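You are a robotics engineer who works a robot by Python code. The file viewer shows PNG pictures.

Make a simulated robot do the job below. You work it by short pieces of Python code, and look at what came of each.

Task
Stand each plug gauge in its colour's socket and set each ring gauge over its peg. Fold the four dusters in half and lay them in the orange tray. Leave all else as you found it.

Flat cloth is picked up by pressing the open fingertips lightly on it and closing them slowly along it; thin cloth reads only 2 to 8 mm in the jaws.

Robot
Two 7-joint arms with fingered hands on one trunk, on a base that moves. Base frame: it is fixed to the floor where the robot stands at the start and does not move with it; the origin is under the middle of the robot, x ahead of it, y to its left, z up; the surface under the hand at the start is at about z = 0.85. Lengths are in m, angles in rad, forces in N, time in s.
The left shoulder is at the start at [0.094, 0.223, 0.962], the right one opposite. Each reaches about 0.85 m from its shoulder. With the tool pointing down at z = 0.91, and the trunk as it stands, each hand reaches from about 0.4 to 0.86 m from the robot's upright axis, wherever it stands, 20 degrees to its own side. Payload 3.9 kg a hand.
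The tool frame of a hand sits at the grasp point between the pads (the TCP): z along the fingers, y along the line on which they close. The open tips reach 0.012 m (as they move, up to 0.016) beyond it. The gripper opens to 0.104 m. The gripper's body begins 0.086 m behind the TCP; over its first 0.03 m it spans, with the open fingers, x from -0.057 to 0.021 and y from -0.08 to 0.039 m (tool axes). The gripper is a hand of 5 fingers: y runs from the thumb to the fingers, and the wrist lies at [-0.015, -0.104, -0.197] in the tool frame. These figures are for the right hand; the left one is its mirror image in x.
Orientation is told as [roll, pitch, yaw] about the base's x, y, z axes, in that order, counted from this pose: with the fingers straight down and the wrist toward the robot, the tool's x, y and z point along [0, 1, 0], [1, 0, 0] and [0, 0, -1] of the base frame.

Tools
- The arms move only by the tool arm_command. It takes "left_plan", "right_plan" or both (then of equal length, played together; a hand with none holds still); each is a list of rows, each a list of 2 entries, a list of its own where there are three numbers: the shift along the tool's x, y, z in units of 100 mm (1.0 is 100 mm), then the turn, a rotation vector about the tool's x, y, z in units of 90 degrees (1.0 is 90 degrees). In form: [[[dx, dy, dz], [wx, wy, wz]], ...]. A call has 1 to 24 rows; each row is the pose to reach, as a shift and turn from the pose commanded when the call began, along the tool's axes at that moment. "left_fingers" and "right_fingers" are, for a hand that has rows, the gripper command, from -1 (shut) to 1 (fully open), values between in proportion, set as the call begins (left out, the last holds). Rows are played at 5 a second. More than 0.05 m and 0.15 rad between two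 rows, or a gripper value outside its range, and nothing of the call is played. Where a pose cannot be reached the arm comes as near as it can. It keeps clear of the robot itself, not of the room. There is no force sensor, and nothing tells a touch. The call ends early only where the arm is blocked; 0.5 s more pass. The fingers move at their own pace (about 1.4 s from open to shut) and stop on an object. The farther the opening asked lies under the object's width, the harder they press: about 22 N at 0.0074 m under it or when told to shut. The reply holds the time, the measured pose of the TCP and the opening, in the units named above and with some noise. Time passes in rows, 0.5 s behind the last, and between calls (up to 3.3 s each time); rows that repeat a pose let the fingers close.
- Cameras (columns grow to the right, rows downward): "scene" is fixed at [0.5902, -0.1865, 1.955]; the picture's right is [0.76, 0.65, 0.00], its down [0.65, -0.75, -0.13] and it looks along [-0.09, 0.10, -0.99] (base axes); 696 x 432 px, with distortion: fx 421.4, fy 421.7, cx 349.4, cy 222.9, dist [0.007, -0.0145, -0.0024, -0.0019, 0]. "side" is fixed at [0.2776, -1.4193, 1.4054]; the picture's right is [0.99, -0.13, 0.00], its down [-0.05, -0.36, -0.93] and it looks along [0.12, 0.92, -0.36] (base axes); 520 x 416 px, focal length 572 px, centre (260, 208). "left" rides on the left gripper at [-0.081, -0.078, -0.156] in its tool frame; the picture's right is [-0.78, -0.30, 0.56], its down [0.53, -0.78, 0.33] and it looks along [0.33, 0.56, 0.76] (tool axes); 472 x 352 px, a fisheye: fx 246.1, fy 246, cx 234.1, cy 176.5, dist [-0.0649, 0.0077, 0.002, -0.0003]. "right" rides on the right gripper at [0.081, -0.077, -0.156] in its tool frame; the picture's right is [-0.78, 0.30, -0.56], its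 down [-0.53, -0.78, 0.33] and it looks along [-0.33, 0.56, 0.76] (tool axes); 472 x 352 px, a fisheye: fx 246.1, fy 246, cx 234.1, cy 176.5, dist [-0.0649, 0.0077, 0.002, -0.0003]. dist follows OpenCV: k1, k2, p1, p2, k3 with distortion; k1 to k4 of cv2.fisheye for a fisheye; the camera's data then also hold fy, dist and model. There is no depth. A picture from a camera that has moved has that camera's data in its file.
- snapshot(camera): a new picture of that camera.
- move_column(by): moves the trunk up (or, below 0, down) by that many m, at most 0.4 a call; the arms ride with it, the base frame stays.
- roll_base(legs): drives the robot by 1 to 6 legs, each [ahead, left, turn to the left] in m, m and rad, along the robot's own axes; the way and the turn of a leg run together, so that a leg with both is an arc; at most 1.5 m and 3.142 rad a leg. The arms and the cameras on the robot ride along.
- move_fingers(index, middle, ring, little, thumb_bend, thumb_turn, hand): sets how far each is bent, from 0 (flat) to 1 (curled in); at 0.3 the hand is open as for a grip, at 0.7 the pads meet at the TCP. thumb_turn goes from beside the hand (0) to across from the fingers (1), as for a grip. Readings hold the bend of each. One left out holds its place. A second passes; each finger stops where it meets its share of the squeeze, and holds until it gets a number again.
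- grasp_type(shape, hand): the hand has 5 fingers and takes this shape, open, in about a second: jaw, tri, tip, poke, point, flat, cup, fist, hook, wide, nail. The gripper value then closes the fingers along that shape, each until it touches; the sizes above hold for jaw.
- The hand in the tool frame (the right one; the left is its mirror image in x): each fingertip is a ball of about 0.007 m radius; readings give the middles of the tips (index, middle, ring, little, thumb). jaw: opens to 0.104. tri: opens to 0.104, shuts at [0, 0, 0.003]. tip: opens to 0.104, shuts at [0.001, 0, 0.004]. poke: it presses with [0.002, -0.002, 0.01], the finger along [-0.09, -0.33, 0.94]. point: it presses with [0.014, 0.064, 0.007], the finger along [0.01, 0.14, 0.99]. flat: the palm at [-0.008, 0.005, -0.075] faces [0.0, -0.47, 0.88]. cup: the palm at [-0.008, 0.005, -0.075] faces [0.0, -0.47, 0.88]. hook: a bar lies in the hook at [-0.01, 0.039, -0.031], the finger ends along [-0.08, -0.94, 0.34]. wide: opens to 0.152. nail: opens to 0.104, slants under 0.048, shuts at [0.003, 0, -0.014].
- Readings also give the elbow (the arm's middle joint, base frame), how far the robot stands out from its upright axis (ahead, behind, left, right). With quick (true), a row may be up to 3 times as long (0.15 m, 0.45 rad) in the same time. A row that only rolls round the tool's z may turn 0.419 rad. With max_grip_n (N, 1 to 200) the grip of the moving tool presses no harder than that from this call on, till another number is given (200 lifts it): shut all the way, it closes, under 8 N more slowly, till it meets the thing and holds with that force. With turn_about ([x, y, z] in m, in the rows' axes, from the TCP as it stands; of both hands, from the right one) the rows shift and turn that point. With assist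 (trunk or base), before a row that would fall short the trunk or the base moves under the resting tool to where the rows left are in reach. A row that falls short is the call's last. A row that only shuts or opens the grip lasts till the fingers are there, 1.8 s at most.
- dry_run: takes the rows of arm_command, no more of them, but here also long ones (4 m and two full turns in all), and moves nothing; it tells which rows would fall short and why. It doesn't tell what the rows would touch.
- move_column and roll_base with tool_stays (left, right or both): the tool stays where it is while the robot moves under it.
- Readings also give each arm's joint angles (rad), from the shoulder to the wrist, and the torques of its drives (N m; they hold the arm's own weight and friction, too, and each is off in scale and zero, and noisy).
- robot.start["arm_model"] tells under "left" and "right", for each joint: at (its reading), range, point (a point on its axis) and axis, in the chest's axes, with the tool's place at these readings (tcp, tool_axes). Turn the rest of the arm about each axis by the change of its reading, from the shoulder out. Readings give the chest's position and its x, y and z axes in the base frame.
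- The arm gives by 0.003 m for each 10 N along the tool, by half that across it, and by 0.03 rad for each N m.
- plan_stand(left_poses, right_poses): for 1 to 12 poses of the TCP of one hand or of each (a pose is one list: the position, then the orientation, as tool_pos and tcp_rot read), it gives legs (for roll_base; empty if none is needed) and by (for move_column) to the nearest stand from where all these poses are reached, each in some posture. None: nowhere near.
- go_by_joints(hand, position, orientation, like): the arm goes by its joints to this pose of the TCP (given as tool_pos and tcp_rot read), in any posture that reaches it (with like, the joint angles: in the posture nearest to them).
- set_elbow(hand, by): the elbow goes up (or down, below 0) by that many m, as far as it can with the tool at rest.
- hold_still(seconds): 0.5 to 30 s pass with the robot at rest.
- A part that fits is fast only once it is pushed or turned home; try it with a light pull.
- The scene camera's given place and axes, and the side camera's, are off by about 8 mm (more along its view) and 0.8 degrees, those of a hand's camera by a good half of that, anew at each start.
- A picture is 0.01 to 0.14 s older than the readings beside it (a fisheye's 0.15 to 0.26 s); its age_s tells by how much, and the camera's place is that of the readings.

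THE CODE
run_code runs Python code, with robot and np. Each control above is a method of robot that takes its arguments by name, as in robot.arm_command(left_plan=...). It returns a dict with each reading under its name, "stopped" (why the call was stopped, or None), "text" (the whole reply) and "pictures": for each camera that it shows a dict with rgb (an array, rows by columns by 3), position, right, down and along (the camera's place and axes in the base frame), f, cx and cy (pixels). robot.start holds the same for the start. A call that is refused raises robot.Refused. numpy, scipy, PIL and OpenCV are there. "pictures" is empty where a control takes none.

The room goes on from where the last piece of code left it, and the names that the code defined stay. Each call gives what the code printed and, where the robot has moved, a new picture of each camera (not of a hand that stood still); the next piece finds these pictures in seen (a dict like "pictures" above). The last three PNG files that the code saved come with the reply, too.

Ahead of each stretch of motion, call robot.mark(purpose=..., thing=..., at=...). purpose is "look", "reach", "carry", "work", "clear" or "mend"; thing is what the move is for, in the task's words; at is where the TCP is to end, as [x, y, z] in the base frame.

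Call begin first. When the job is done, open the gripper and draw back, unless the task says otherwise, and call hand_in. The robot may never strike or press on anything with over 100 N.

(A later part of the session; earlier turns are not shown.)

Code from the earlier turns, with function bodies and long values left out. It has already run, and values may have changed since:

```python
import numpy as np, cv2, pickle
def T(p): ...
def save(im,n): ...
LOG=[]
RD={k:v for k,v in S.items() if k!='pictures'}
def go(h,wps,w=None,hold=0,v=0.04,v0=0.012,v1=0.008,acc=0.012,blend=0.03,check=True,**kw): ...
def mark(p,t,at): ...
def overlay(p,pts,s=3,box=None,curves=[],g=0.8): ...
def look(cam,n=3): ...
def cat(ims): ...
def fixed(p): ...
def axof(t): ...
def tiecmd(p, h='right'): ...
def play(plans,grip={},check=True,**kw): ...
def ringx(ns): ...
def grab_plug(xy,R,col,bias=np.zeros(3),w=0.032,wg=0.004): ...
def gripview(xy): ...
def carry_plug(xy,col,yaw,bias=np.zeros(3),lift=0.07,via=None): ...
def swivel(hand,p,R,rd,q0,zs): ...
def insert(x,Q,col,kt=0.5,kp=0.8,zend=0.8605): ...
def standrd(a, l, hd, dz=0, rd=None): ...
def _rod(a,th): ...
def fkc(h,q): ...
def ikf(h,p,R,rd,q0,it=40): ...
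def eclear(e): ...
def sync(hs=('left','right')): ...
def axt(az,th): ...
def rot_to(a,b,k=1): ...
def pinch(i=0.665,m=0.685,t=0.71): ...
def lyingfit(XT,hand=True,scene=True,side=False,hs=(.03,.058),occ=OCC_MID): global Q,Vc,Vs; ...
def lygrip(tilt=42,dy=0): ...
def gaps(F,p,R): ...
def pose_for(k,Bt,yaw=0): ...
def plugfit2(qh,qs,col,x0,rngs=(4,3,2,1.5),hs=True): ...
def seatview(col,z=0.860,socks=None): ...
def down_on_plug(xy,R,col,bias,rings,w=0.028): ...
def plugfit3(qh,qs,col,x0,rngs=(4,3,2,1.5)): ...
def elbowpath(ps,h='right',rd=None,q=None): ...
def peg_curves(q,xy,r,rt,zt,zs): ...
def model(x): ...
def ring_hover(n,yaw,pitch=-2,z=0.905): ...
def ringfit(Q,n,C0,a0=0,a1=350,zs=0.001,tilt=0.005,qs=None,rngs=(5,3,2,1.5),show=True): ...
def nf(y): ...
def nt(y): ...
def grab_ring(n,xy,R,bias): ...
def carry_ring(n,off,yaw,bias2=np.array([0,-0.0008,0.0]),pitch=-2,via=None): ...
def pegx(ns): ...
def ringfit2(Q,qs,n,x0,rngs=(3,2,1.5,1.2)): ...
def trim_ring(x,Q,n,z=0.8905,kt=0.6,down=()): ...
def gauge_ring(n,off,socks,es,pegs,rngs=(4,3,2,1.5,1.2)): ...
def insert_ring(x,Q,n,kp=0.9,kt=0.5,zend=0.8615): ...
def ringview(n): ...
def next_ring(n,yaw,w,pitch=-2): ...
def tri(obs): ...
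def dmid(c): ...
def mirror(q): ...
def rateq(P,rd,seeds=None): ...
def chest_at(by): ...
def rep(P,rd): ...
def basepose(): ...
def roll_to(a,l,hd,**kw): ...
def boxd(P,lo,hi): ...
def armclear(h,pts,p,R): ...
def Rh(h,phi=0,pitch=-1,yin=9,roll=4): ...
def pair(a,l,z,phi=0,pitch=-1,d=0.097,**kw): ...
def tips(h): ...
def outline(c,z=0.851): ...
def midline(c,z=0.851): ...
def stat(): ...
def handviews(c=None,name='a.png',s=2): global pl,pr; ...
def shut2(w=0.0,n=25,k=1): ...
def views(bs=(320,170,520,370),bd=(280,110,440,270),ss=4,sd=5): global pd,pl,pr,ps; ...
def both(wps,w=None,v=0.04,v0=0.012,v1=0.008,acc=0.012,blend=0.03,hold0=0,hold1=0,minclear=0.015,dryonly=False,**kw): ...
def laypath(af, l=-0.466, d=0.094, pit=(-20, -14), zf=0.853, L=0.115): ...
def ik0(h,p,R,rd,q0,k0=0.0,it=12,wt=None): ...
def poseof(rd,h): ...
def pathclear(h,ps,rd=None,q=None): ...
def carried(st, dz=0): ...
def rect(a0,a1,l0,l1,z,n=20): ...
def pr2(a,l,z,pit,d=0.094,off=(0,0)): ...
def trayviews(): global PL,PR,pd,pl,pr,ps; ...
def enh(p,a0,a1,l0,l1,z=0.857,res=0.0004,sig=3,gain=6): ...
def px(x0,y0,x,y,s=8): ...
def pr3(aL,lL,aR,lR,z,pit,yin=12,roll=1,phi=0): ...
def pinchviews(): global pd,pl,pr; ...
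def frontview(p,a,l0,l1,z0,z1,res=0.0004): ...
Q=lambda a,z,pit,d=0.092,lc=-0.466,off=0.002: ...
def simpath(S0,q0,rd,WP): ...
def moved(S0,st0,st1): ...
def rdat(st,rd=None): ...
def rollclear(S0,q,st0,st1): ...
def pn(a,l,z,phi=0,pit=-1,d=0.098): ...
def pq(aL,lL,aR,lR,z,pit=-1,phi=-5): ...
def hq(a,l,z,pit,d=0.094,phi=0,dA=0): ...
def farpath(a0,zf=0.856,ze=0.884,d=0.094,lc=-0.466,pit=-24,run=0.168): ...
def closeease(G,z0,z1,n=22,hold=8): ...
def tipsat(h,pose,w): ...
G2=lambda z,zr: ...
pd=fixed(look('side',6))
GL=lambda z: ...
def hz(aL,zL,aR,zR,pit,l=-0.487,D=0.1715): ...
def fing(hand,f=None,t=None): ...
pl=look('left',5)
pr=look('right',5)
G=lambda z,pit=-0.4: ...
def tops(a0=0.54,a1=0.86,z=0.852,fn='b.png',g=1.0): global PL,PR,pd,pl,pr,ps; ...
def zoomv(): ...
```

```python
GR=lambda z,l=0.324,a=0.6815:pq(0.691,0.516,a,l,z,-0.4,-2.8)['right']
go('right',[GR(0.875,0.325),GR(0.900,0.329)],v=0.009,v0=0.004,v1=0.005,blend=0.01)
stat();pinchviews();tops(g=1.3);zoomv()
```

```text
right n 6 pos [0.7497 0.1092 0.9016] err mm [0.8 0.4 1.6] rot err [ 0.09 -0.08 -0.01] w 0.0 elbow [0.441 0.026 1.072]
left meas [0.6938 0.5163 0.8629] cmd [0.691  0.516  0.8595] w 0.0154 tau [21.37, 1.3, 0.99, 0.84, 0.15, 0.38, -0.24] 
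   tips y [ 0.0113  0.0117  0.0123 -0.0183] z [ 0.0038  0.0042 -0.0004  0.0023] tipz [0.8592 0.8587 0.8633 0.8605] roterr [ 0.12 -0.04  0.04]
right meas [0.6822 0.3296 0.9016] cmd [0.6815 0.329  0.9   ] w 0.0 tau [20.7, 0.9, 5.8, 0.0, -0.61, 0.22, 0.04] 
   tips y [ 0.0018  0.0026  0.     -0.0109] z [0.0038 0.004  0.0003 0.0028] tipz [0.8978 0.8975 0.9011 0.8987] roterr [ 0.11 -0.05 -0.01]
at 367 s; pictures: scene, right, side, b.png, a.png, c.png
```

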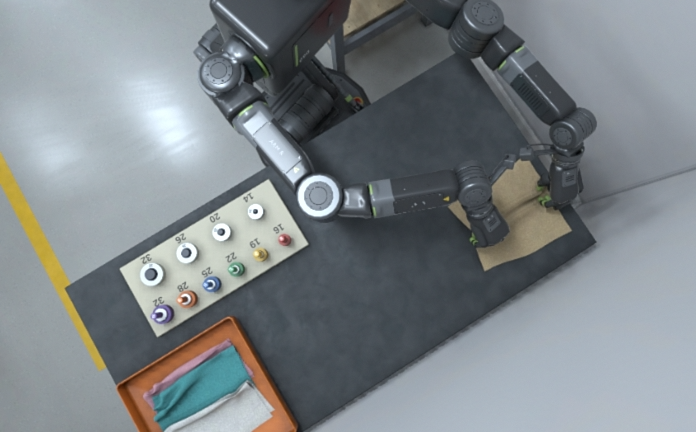

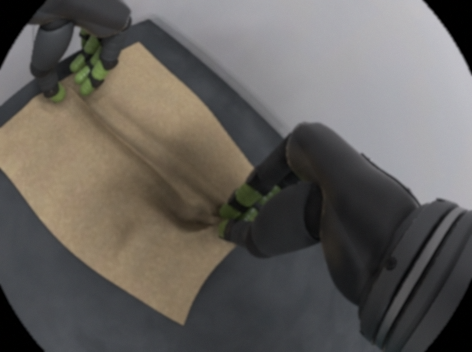

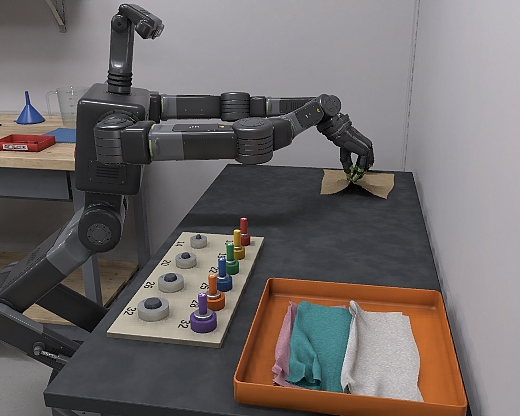

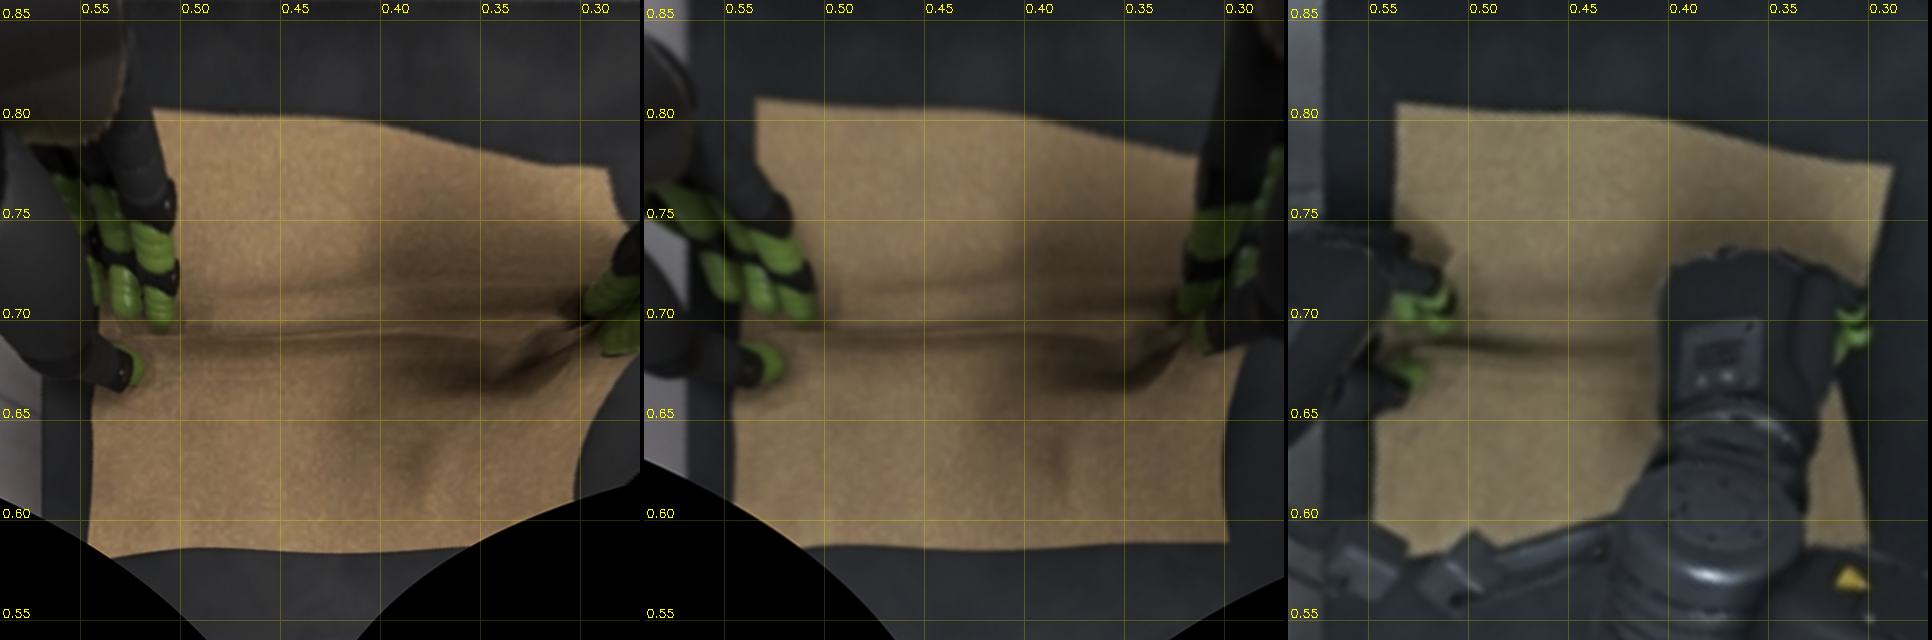

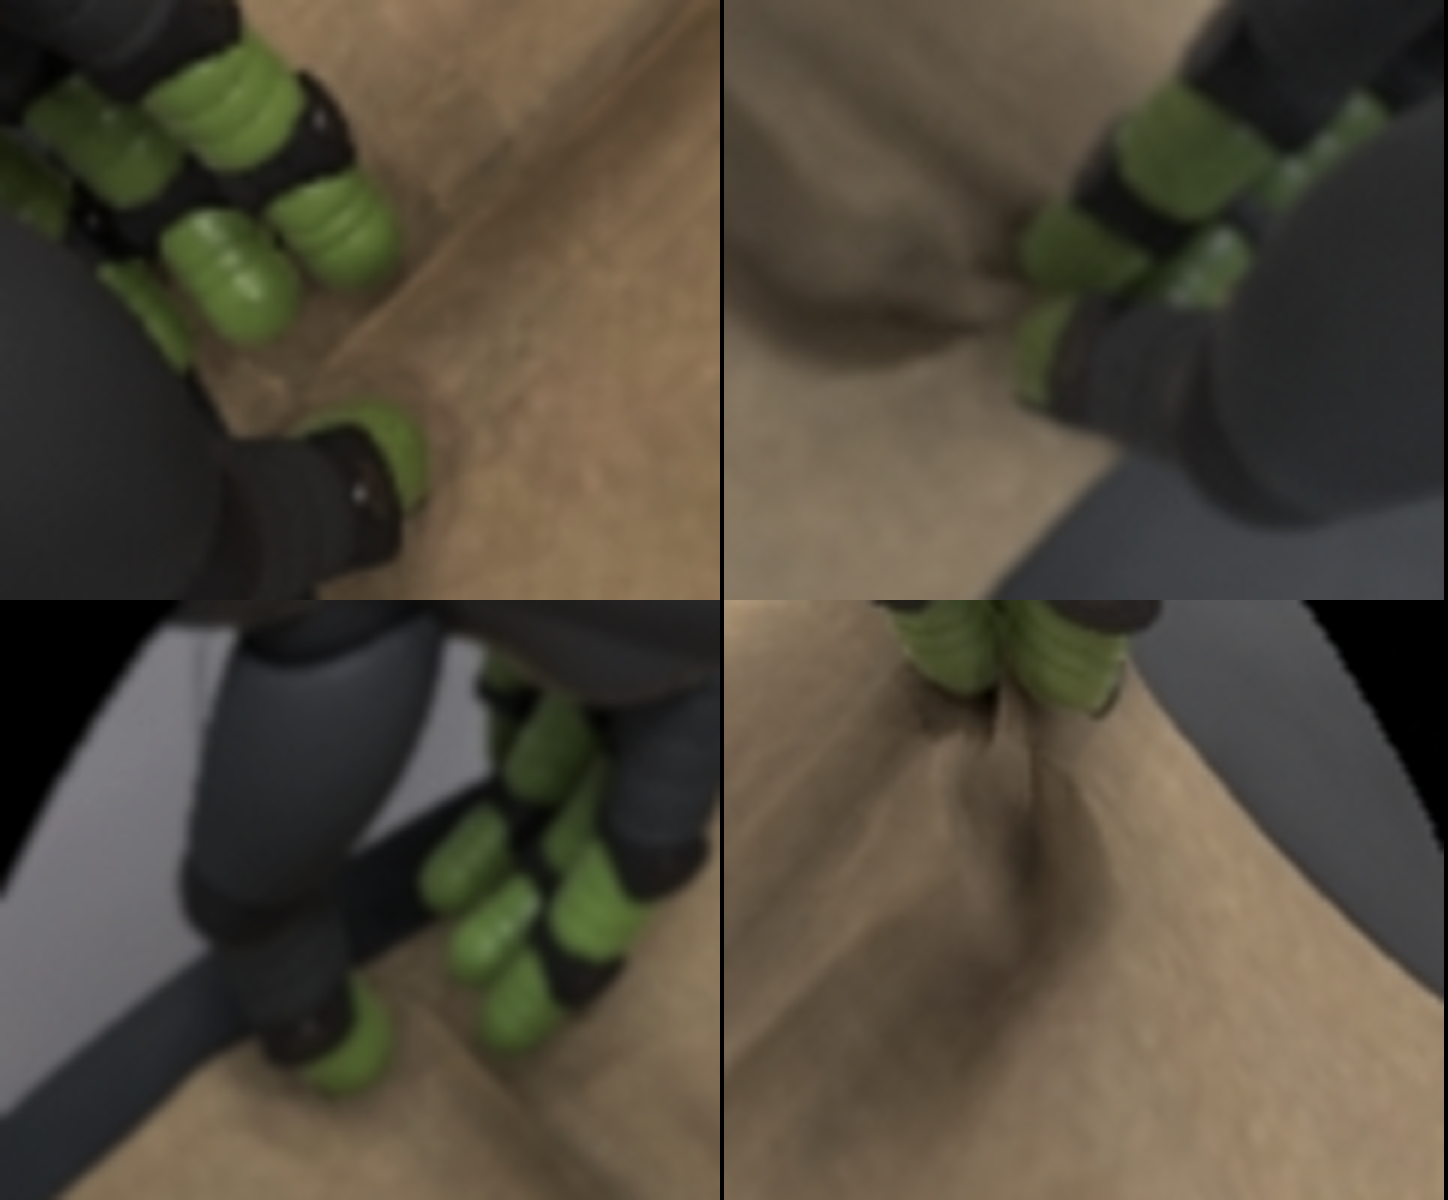

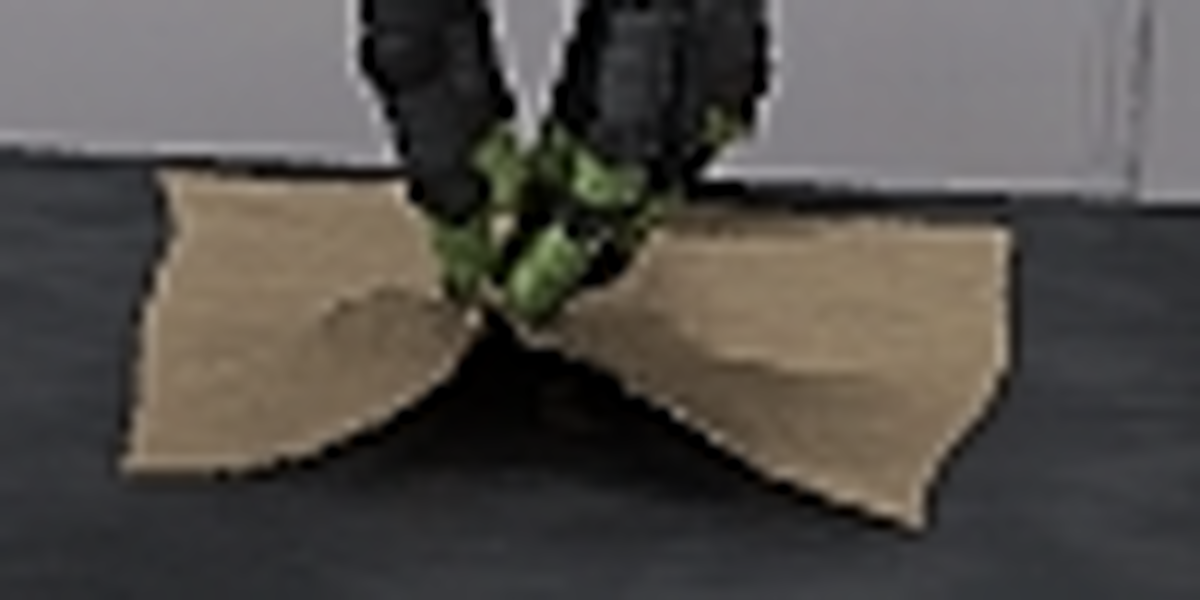

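```python
play({'left':[G(0.8595)['left']]*8},{'left':0.0},max_grip_n=16)
stat();pinchviews();zoomv()
```

```text
left n 8 pos [0.8141 0.2829 0.8637] err mm [-0.1 -1.4  4.2] rot err [ 0.06  0.29 -0.07] w 0.0 elbow [0.293 0.507 1.058]
left meas [0.6914 0.5146 0.8637] cmd [0.691  0.516  0.8595] w 0.0 tau [21.51, 1.96, 0.77, 0.6, -0.08, 0.75, -0.34] 
   tips y [ 0.0016  0.0049  0.0003 -0.0072] z [0.0047 0.0032 0.0008 0.0031] tipz [0.8591 0.8604 0.8627 0.8606] roterr [-0.02  0.29 -0.07]
right meas [0.6801 0.3299 0.9015] cmd [0.6815 0.329  0.9   ] w 0.0 tau [20.6, 0.52, 5.6, -0.15, -0.79, 0.24, 0.0] 
   tips y [ 0.0018  0.0026  0.     -0.0109] z [0.0038 0.004  0.0003 0.0028] tipz [0.8977 0.8974 0.901  0.8986] roterr [ 0.11 -0.05 -0.01]
at 369 s; pictures: scene, left, side, a.png, c.png
```

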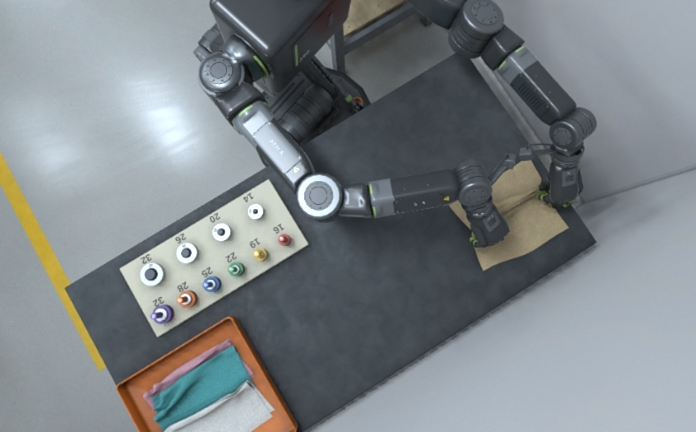

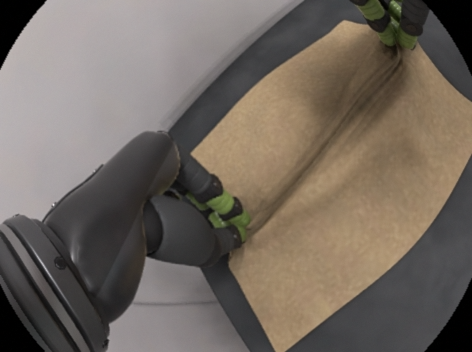

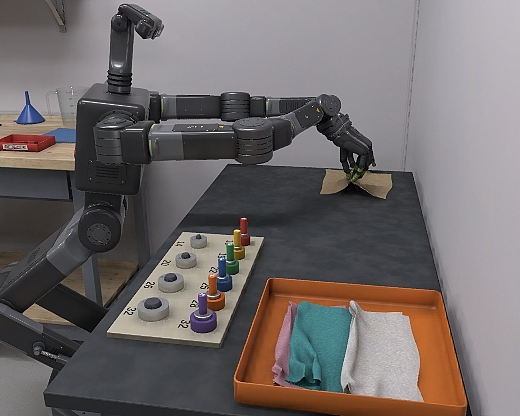

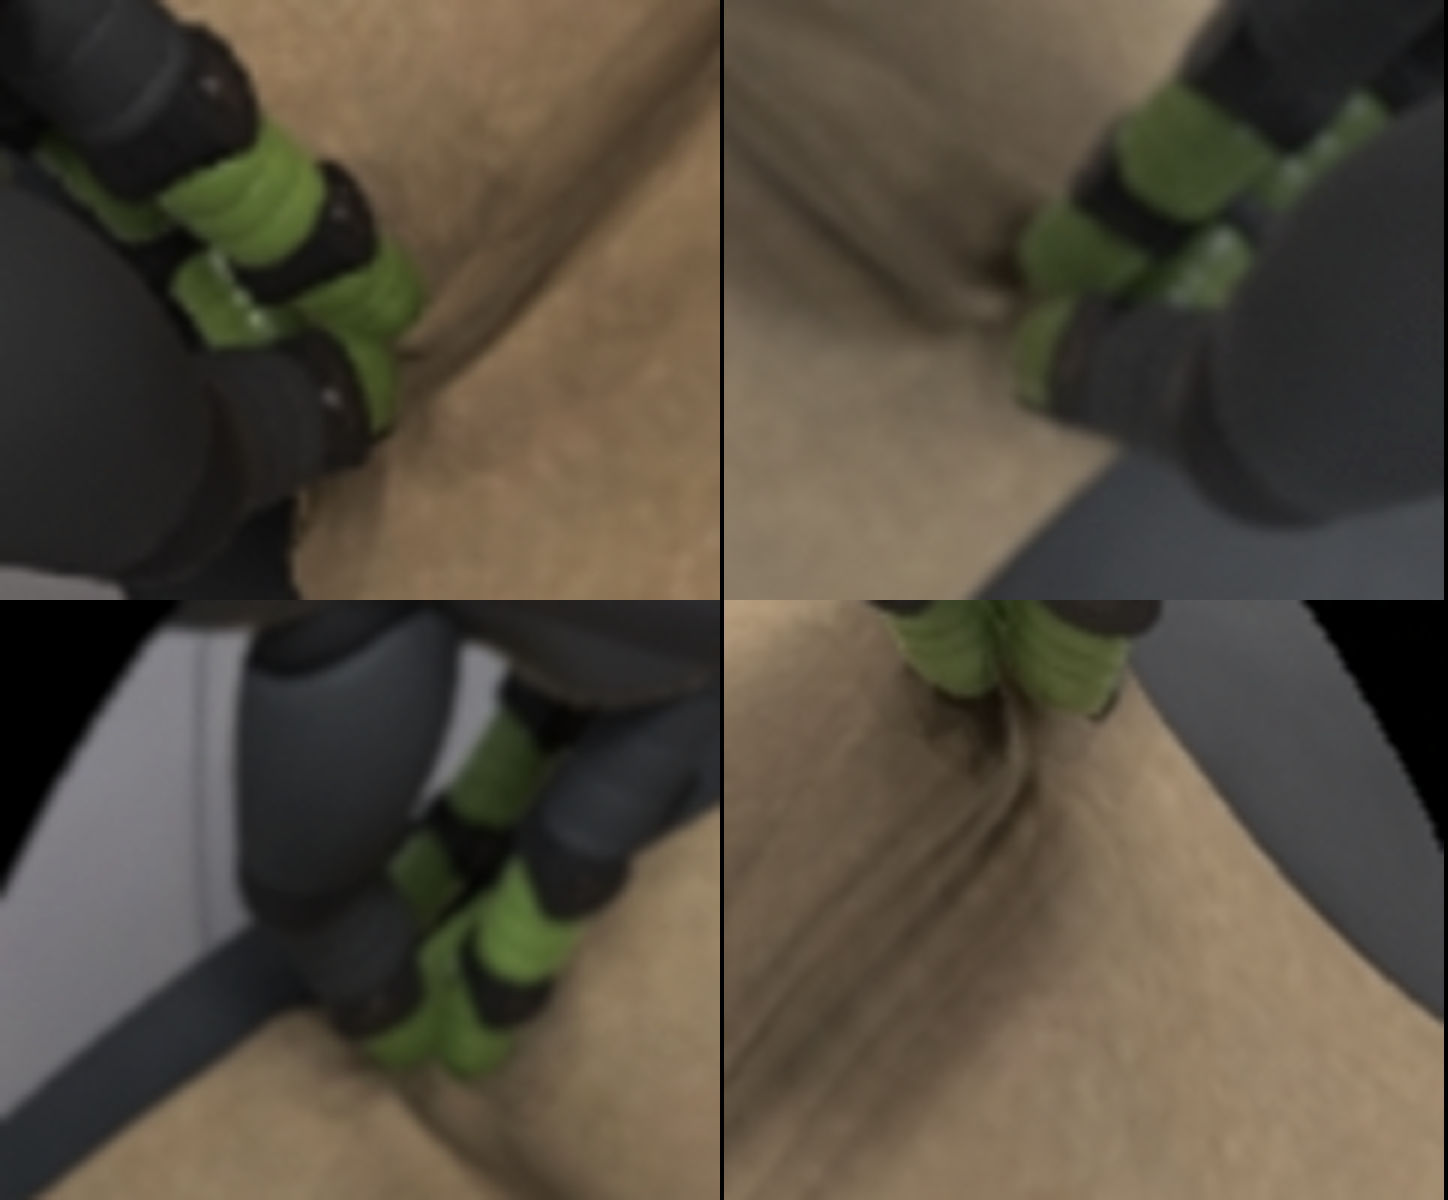

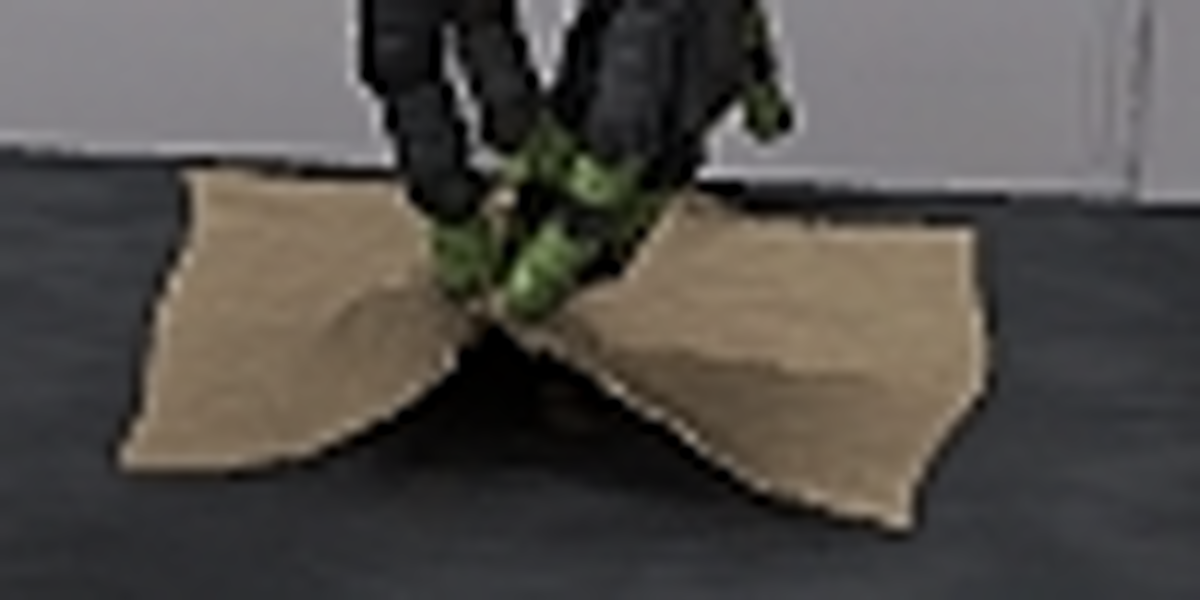

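```python
GLf=lambda z,l=0.516,a=0.691,pit=-0.4,roll=0.5:pr3(a,l,0.68,0.32,z,pit,12,roll,-2.8)['left']
go('left',[GLf(0.875,0.517),GLf(0.895,0.518)],v=0.008,v0=0.004,v1=0.005,blend=0.01)
stat();pinchviews();tops(g=1.3);zoomv()
```

```text
left n 5 pos [0.8171 0.287  0.8953] err mm [2.3 0.8 0.3] rot err [ 0.18 -0.06 -0.07] w 0.0 elbow [0.29  0.505 1.076]
left meas [0.693  0.5194 0.8953] cmd [0.691 0.518 0.895] w 0.0 tau [24.28, 2.0, 1.37, 1.61, 0.25, 0.84, -0.27] 
   tips y [ 0.0016  0.0049  0.0003 -0.0072] z [0.0047 0.0032 0.0008 0.0031] tipz [0.8906 0.8921 0.8944 0.8921] roterr [ 0.19 -0.   -0.07]
right meas [0.6817 0.3298 0.9001] cmd [0.6815 0.329  0.9   ] w 0.0 tau [20.1, 0.31, 5.55, -0.05, -0.8, 0.14, -0.02] 
   tips y [ 0.0018  0.0026  0.     -0.0109] z [0.0038 0.004  0.0003 0.0028] tipz [0.8963 0.896  0.8996 0.8972] roterr [ 0.11 -0.05 -0.01]
at 371 s; pictures: scene, left, side, b.png, a.png, c.png
```

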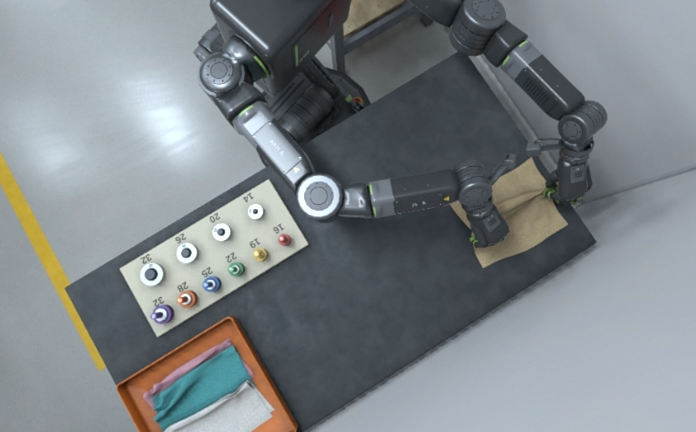

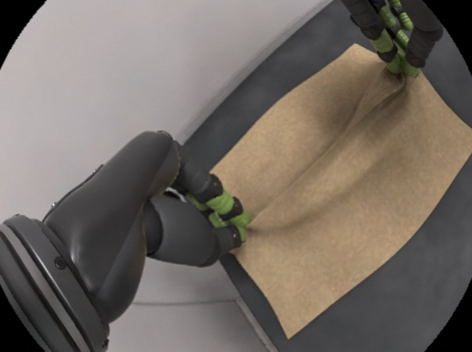

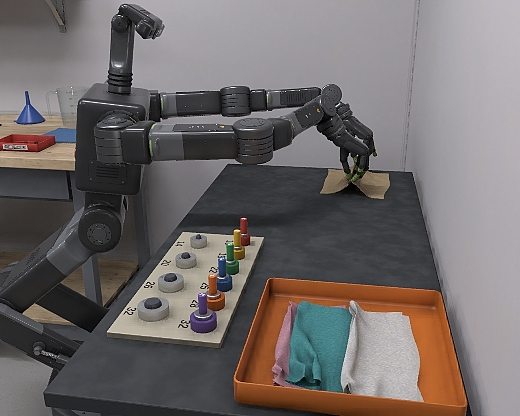

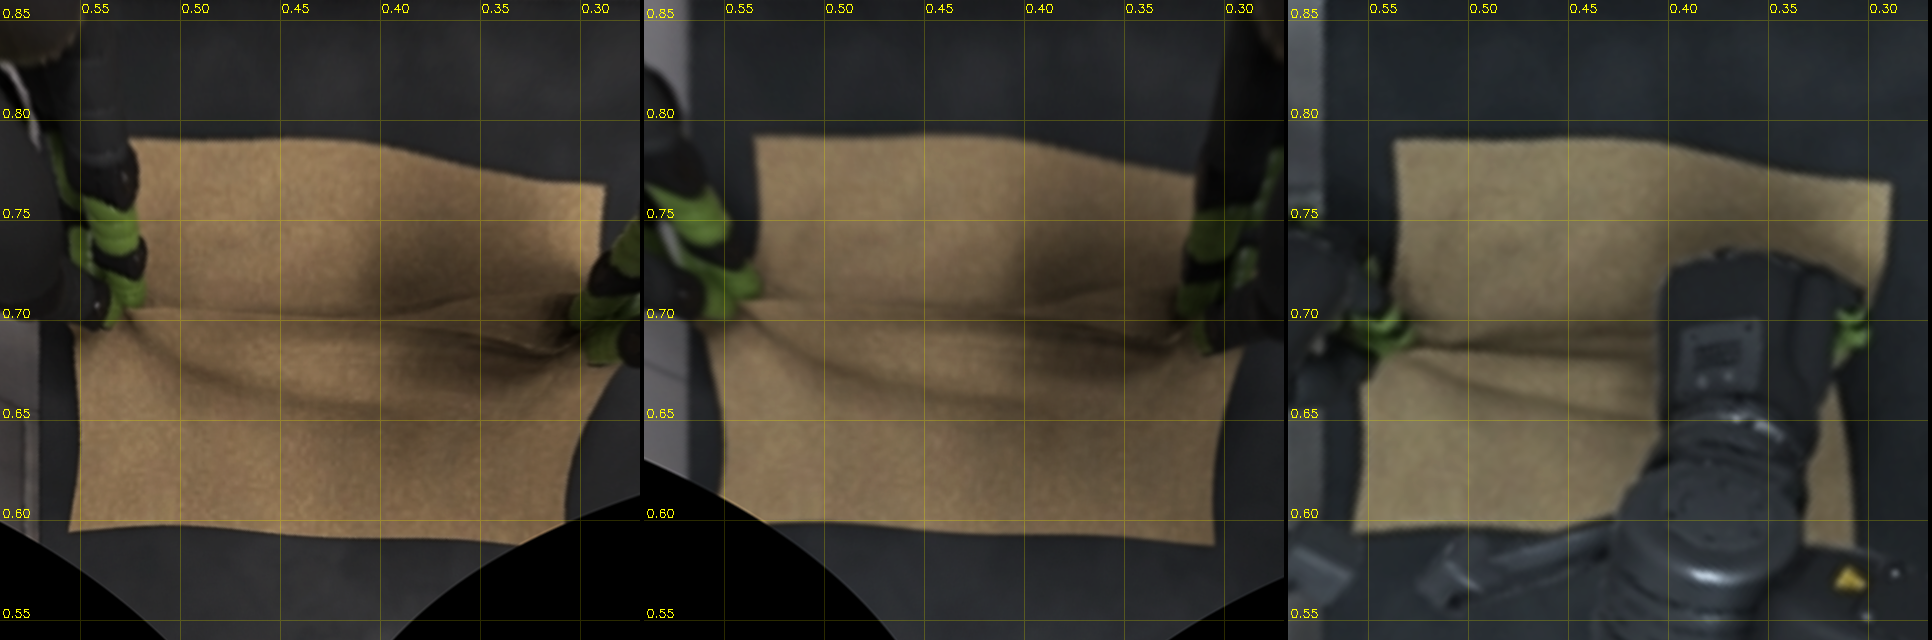

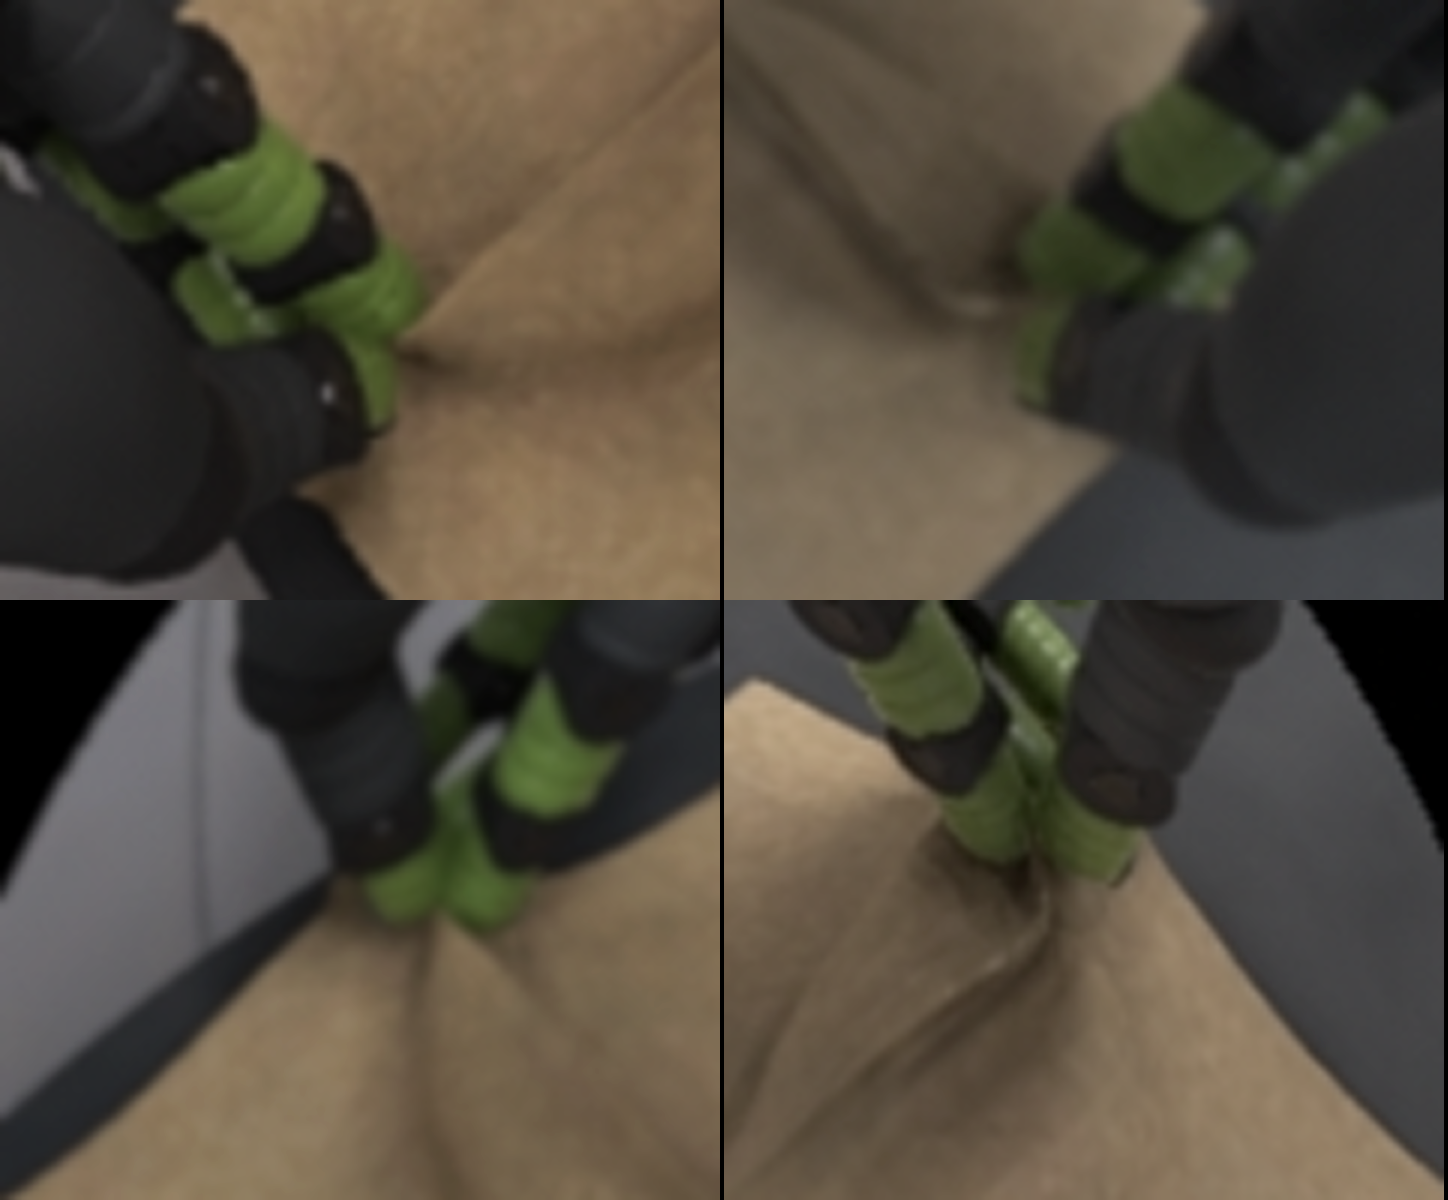

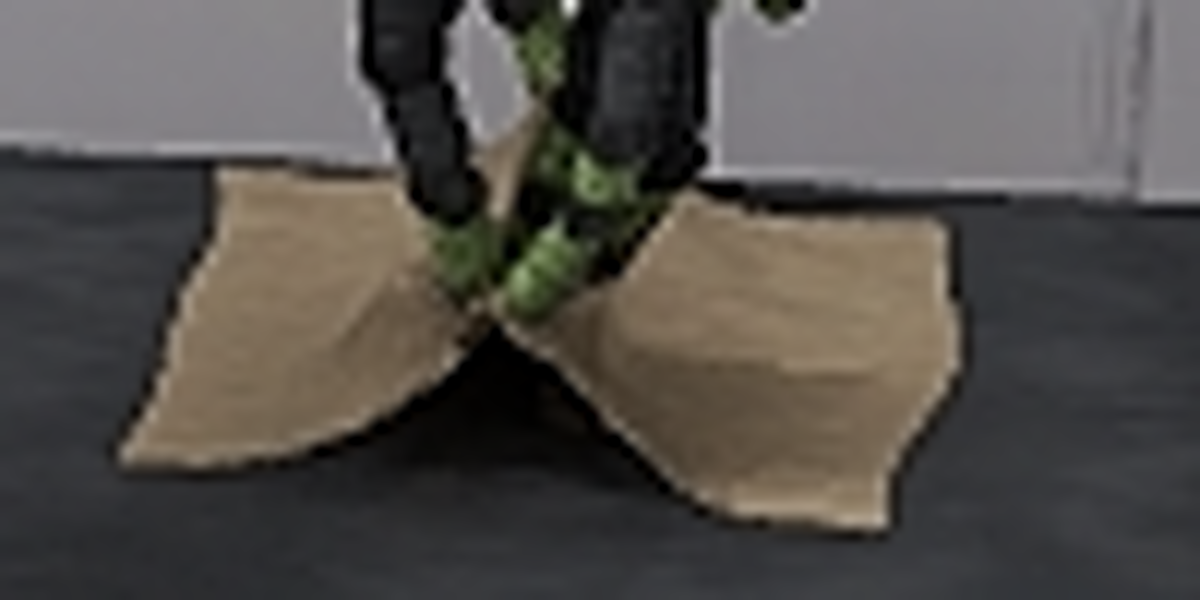

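```python
dT=0.0935
def hz(aL,zL,aR,zR,pit,l=-0.466,D=2*dT,roll=1):
    d=0.5*np.sqrt(D*D-(aL-aR)**2-(zL-zR)**2)
    return {'left':pr3(aL,l+d,aR,l-d,zL,pit,12,roll,0)['left'],'right':pr3(aL,l+d,aR,l-d,zR,pit,12,roll,0)['right']}
st0=basepose();st1=np.array([0.0,-0.392,-20.0])
CT=hz(0.74,1.06,0.74,1.06,-12);CH=moved(CT,st1,st0)
print({h:T(CH[h][0]).round(3) for h in CH})
w1=pr3(0.691,0.517,0.6815,0.3295,0.94,-1,12,0.5,-2.8)
w2=pr3(0.690,0.516,0.683,0.329,1.0,-4,12,0.7,-2)
mark('work','tan duster',CH['right'][0])
both([w1,w2],v=0.013,v0=0.005,v1=0.008,acc=0.003,blend=0.02)
stat();pinchviews();save(overlay(pd,[],6,(280,90,440,210),g=0.9),'b.png')
```

```text
{'left': array([0.685, 0.454, 1.06 ]), 'right': array([0.749, 0.278, 1.06 ])}
left clear 0.1 ('table', 10) ik err 0.0 margin 0.18
right clear 0.105 ('table', 10) ik err 0.0 margin 0.61
left n 10 pos [0.8141 0.2864 1.002 ] err mm [0.9 1.8 2. ] rot err [ 0.26  0.13 -0.09] w 0.0 elbow [0.287 0.514 1.129]
right n 10 pos [0.751  0.1091 1.0022] err mm [0.7 0.7 2.2] rot err [-0.01  0.19  0.02] w 0.0 elbow [0.433 0.029 1.126]
left meas [0.6903 0.5179 1.002 ] cmd [0.69  0.516 1.   ] w 0.0 tau [23.21, 1.1, 1.81, 0.16, 0.27, 0.98, -0.31] 
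   tips y [ 0.0016  0.0049  0.0003 -0.0068] z [0.0047 0.0032 0.0008 0.0028] tipz [0.9974 0.9992 1.0014 0.9988] roterr [ 0.21  0.2  -0.09]
right meas [0.6834 0.3299 1.0022] cmd [0.683 0.329 1.   ] w 0.0 tau [19.62, 0.59, 5.23, -1.12, -0.88, 0.27, -0.05] 
   tips y [ 0.0018  0.0026  0.     -0.0118] z [0.0038 0.004  0.0003 0.0039] tipz [0.9985 0.9984 1.002  0.9976] roterr [-0.07  0.18  0.02]
at 375 s; pictures: scene, right, left, side, a.png, c.png, b.png
```

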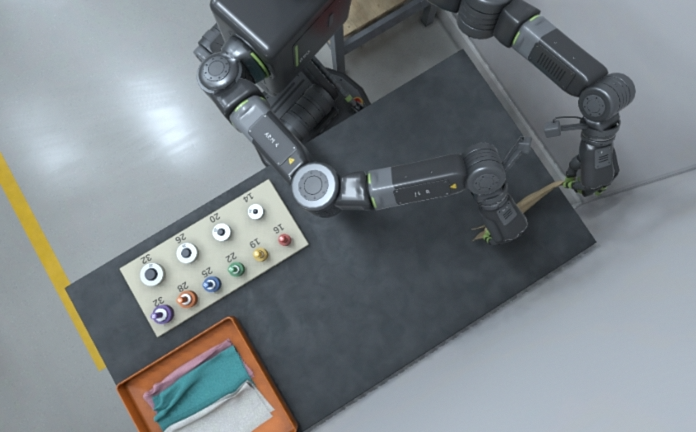

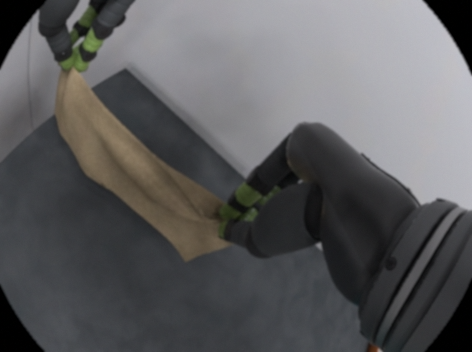

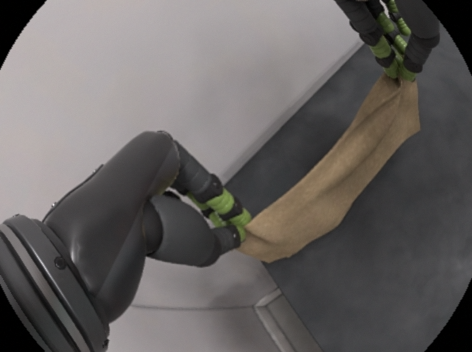

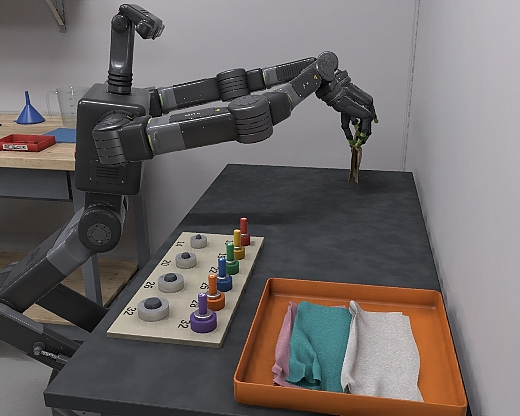

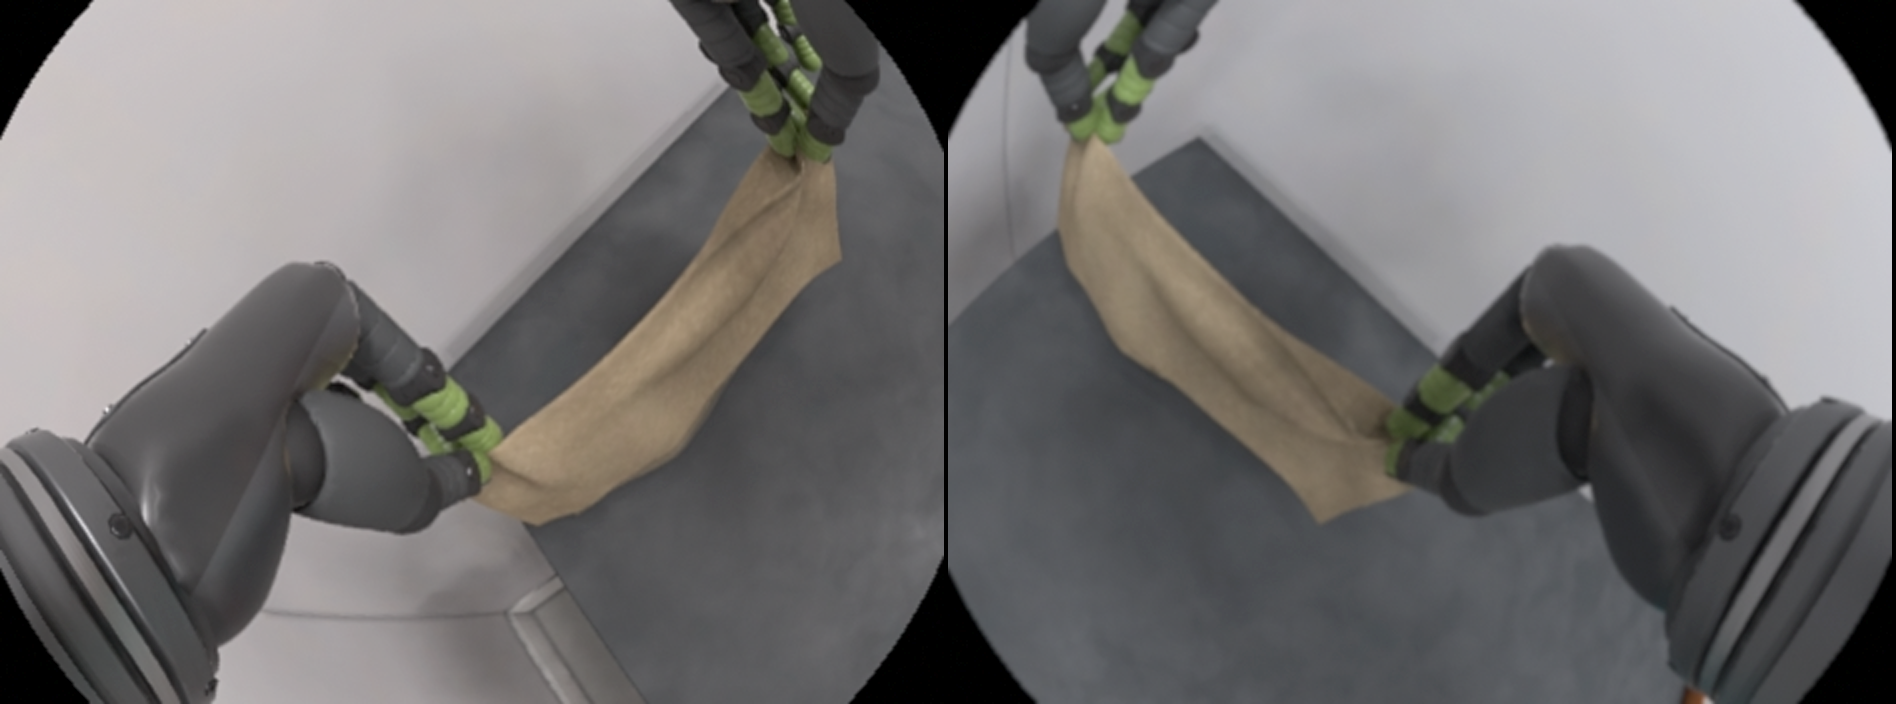

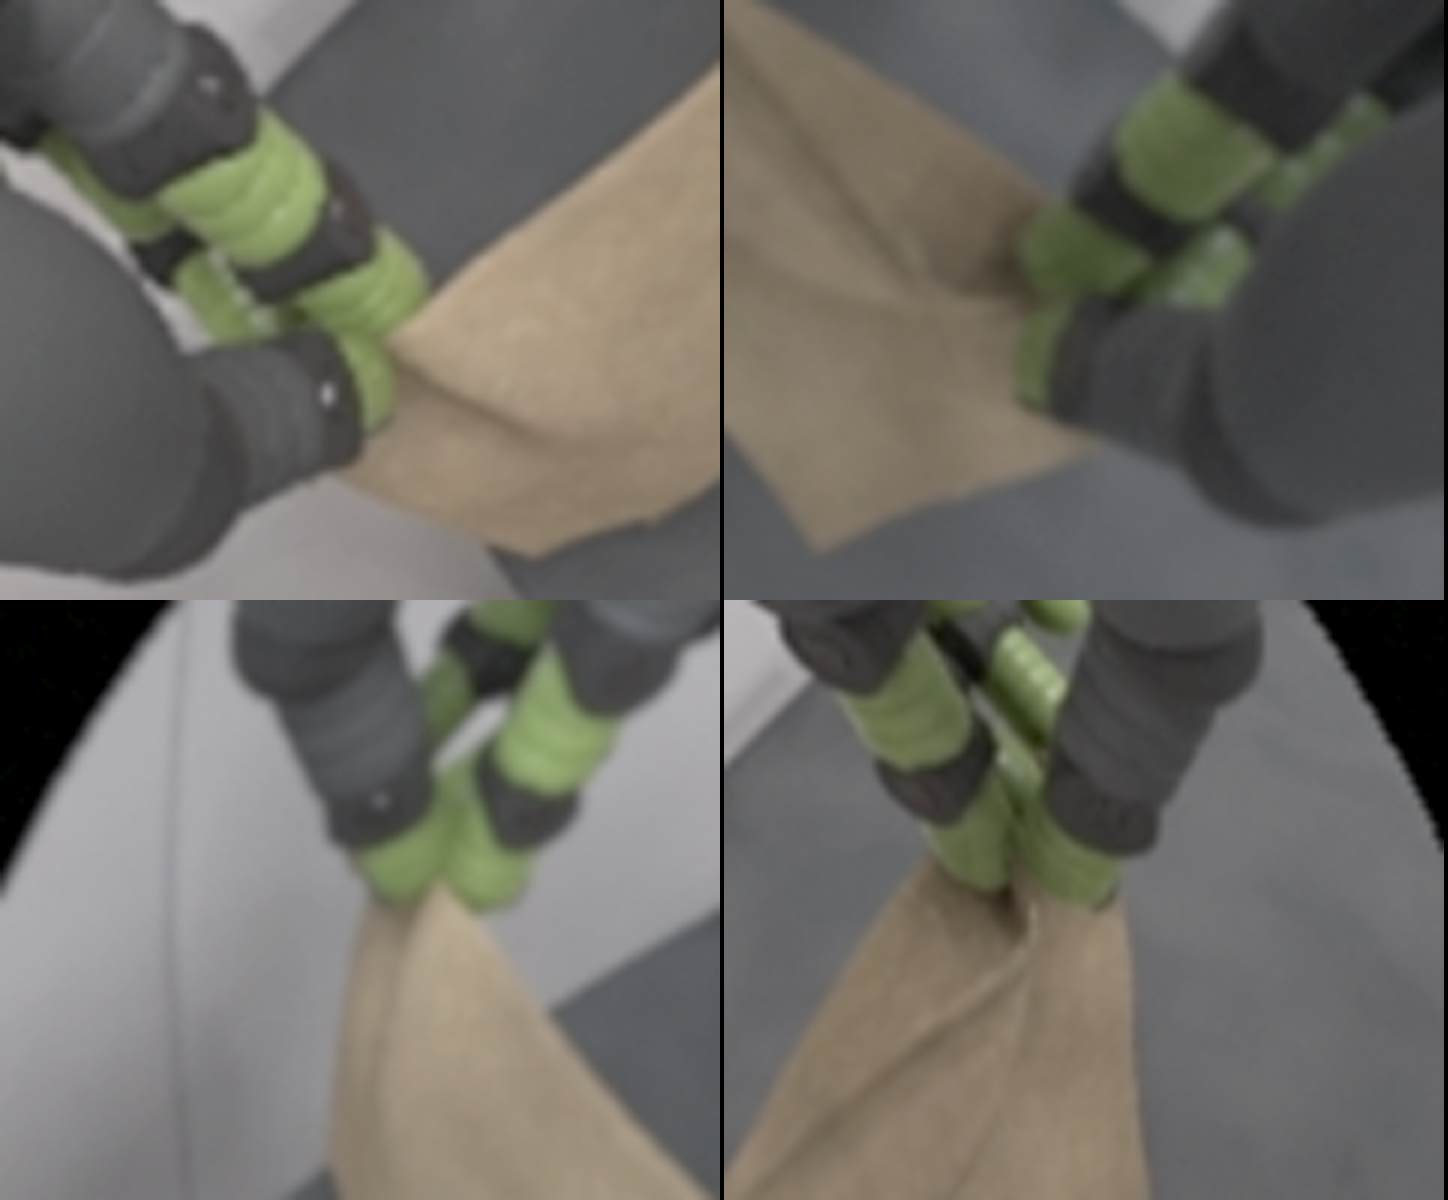

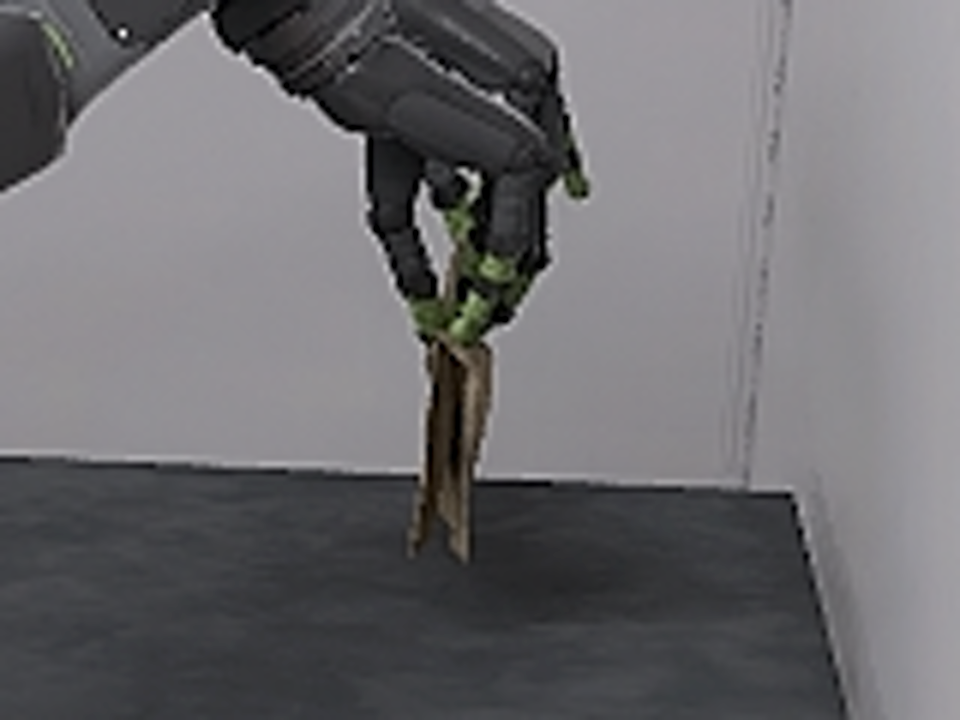

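```python
print(RD['left_bend'],RD['left_fingertips']);print(RD['right_bend'],RD['right_fingertips'])
for rd in LOG[-12:]: print(rd.get('clock'),rd['left_bend'][3],rd['left_fingertips'][3])
pl=look('left',4);pr=look('right',4);pd=fixed(look('side',4));PL=tiecmd(pl,'left');PR=tiecmd(pr,'right')
for nm,obs in dict(RN=[(PR,((1320-948)/2,522/2)),(PL,(841/2,259/2))],LN=[(PL,(538/2,524/2)),(PR,((1066-948)/2,262/2))]).items(): print(nm,T(tri(obs)).round(3))
```

```text
[0.7, 0.71, 0.72, 0.44, 0.7, 1.0] [[-0.0057, 0.0016, 0.0047], [0.0108, 0.0049, 0.0032], [0.0268, 0.0003, 0.0008], [0.0431, 0.0435, -0.012], [0.0039, -0.0068, 0.0028]]
[0.7, 0.71, 0.72, 0.71, 0.7, 1.0] [[0.0026, 0.0018, 0.0038], [-0.0125, 0.0026, 0.004], [-0.0272, 0.0, 0.0003], [-0.0432, 0.002, -0.0119], [-0.0034, -0.0118, 0.0039]]
354.8 0.44 [0.0421, 0.0446, -0.0134]
356.1 0.42 [0.042, 0.0445, -0.0128]
357.8 0.42 [0.042, 0.0445, -0.0128]
359.4 0.42 [0.042, 0.0445, -0.0128]
361.0 0.51 [0.0481, 0.0293, -0.0089]
361.9 0.51 [0.0491, 0.0304, -0.0088]
363.7 0.51 [0.0491, 0.0304, -0.0088]
365.1 0.51 [0.0491, 0.0304, -0.0088]
366.7 0.51 [0.0491, 0.0304, -0.0088]
368.5 0.44 [0.0431, 0.0435, -0.012]
370.6 0.44 [0.0431, 0.0435, -0.012]
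373.2 0.44 [0.0431, 0.0435, -0.012]
RN [0.667 0.305 0.889]
LN [0.743 0.598 0.744]
at 375 s; pictures: none, as the robot has not moved
```

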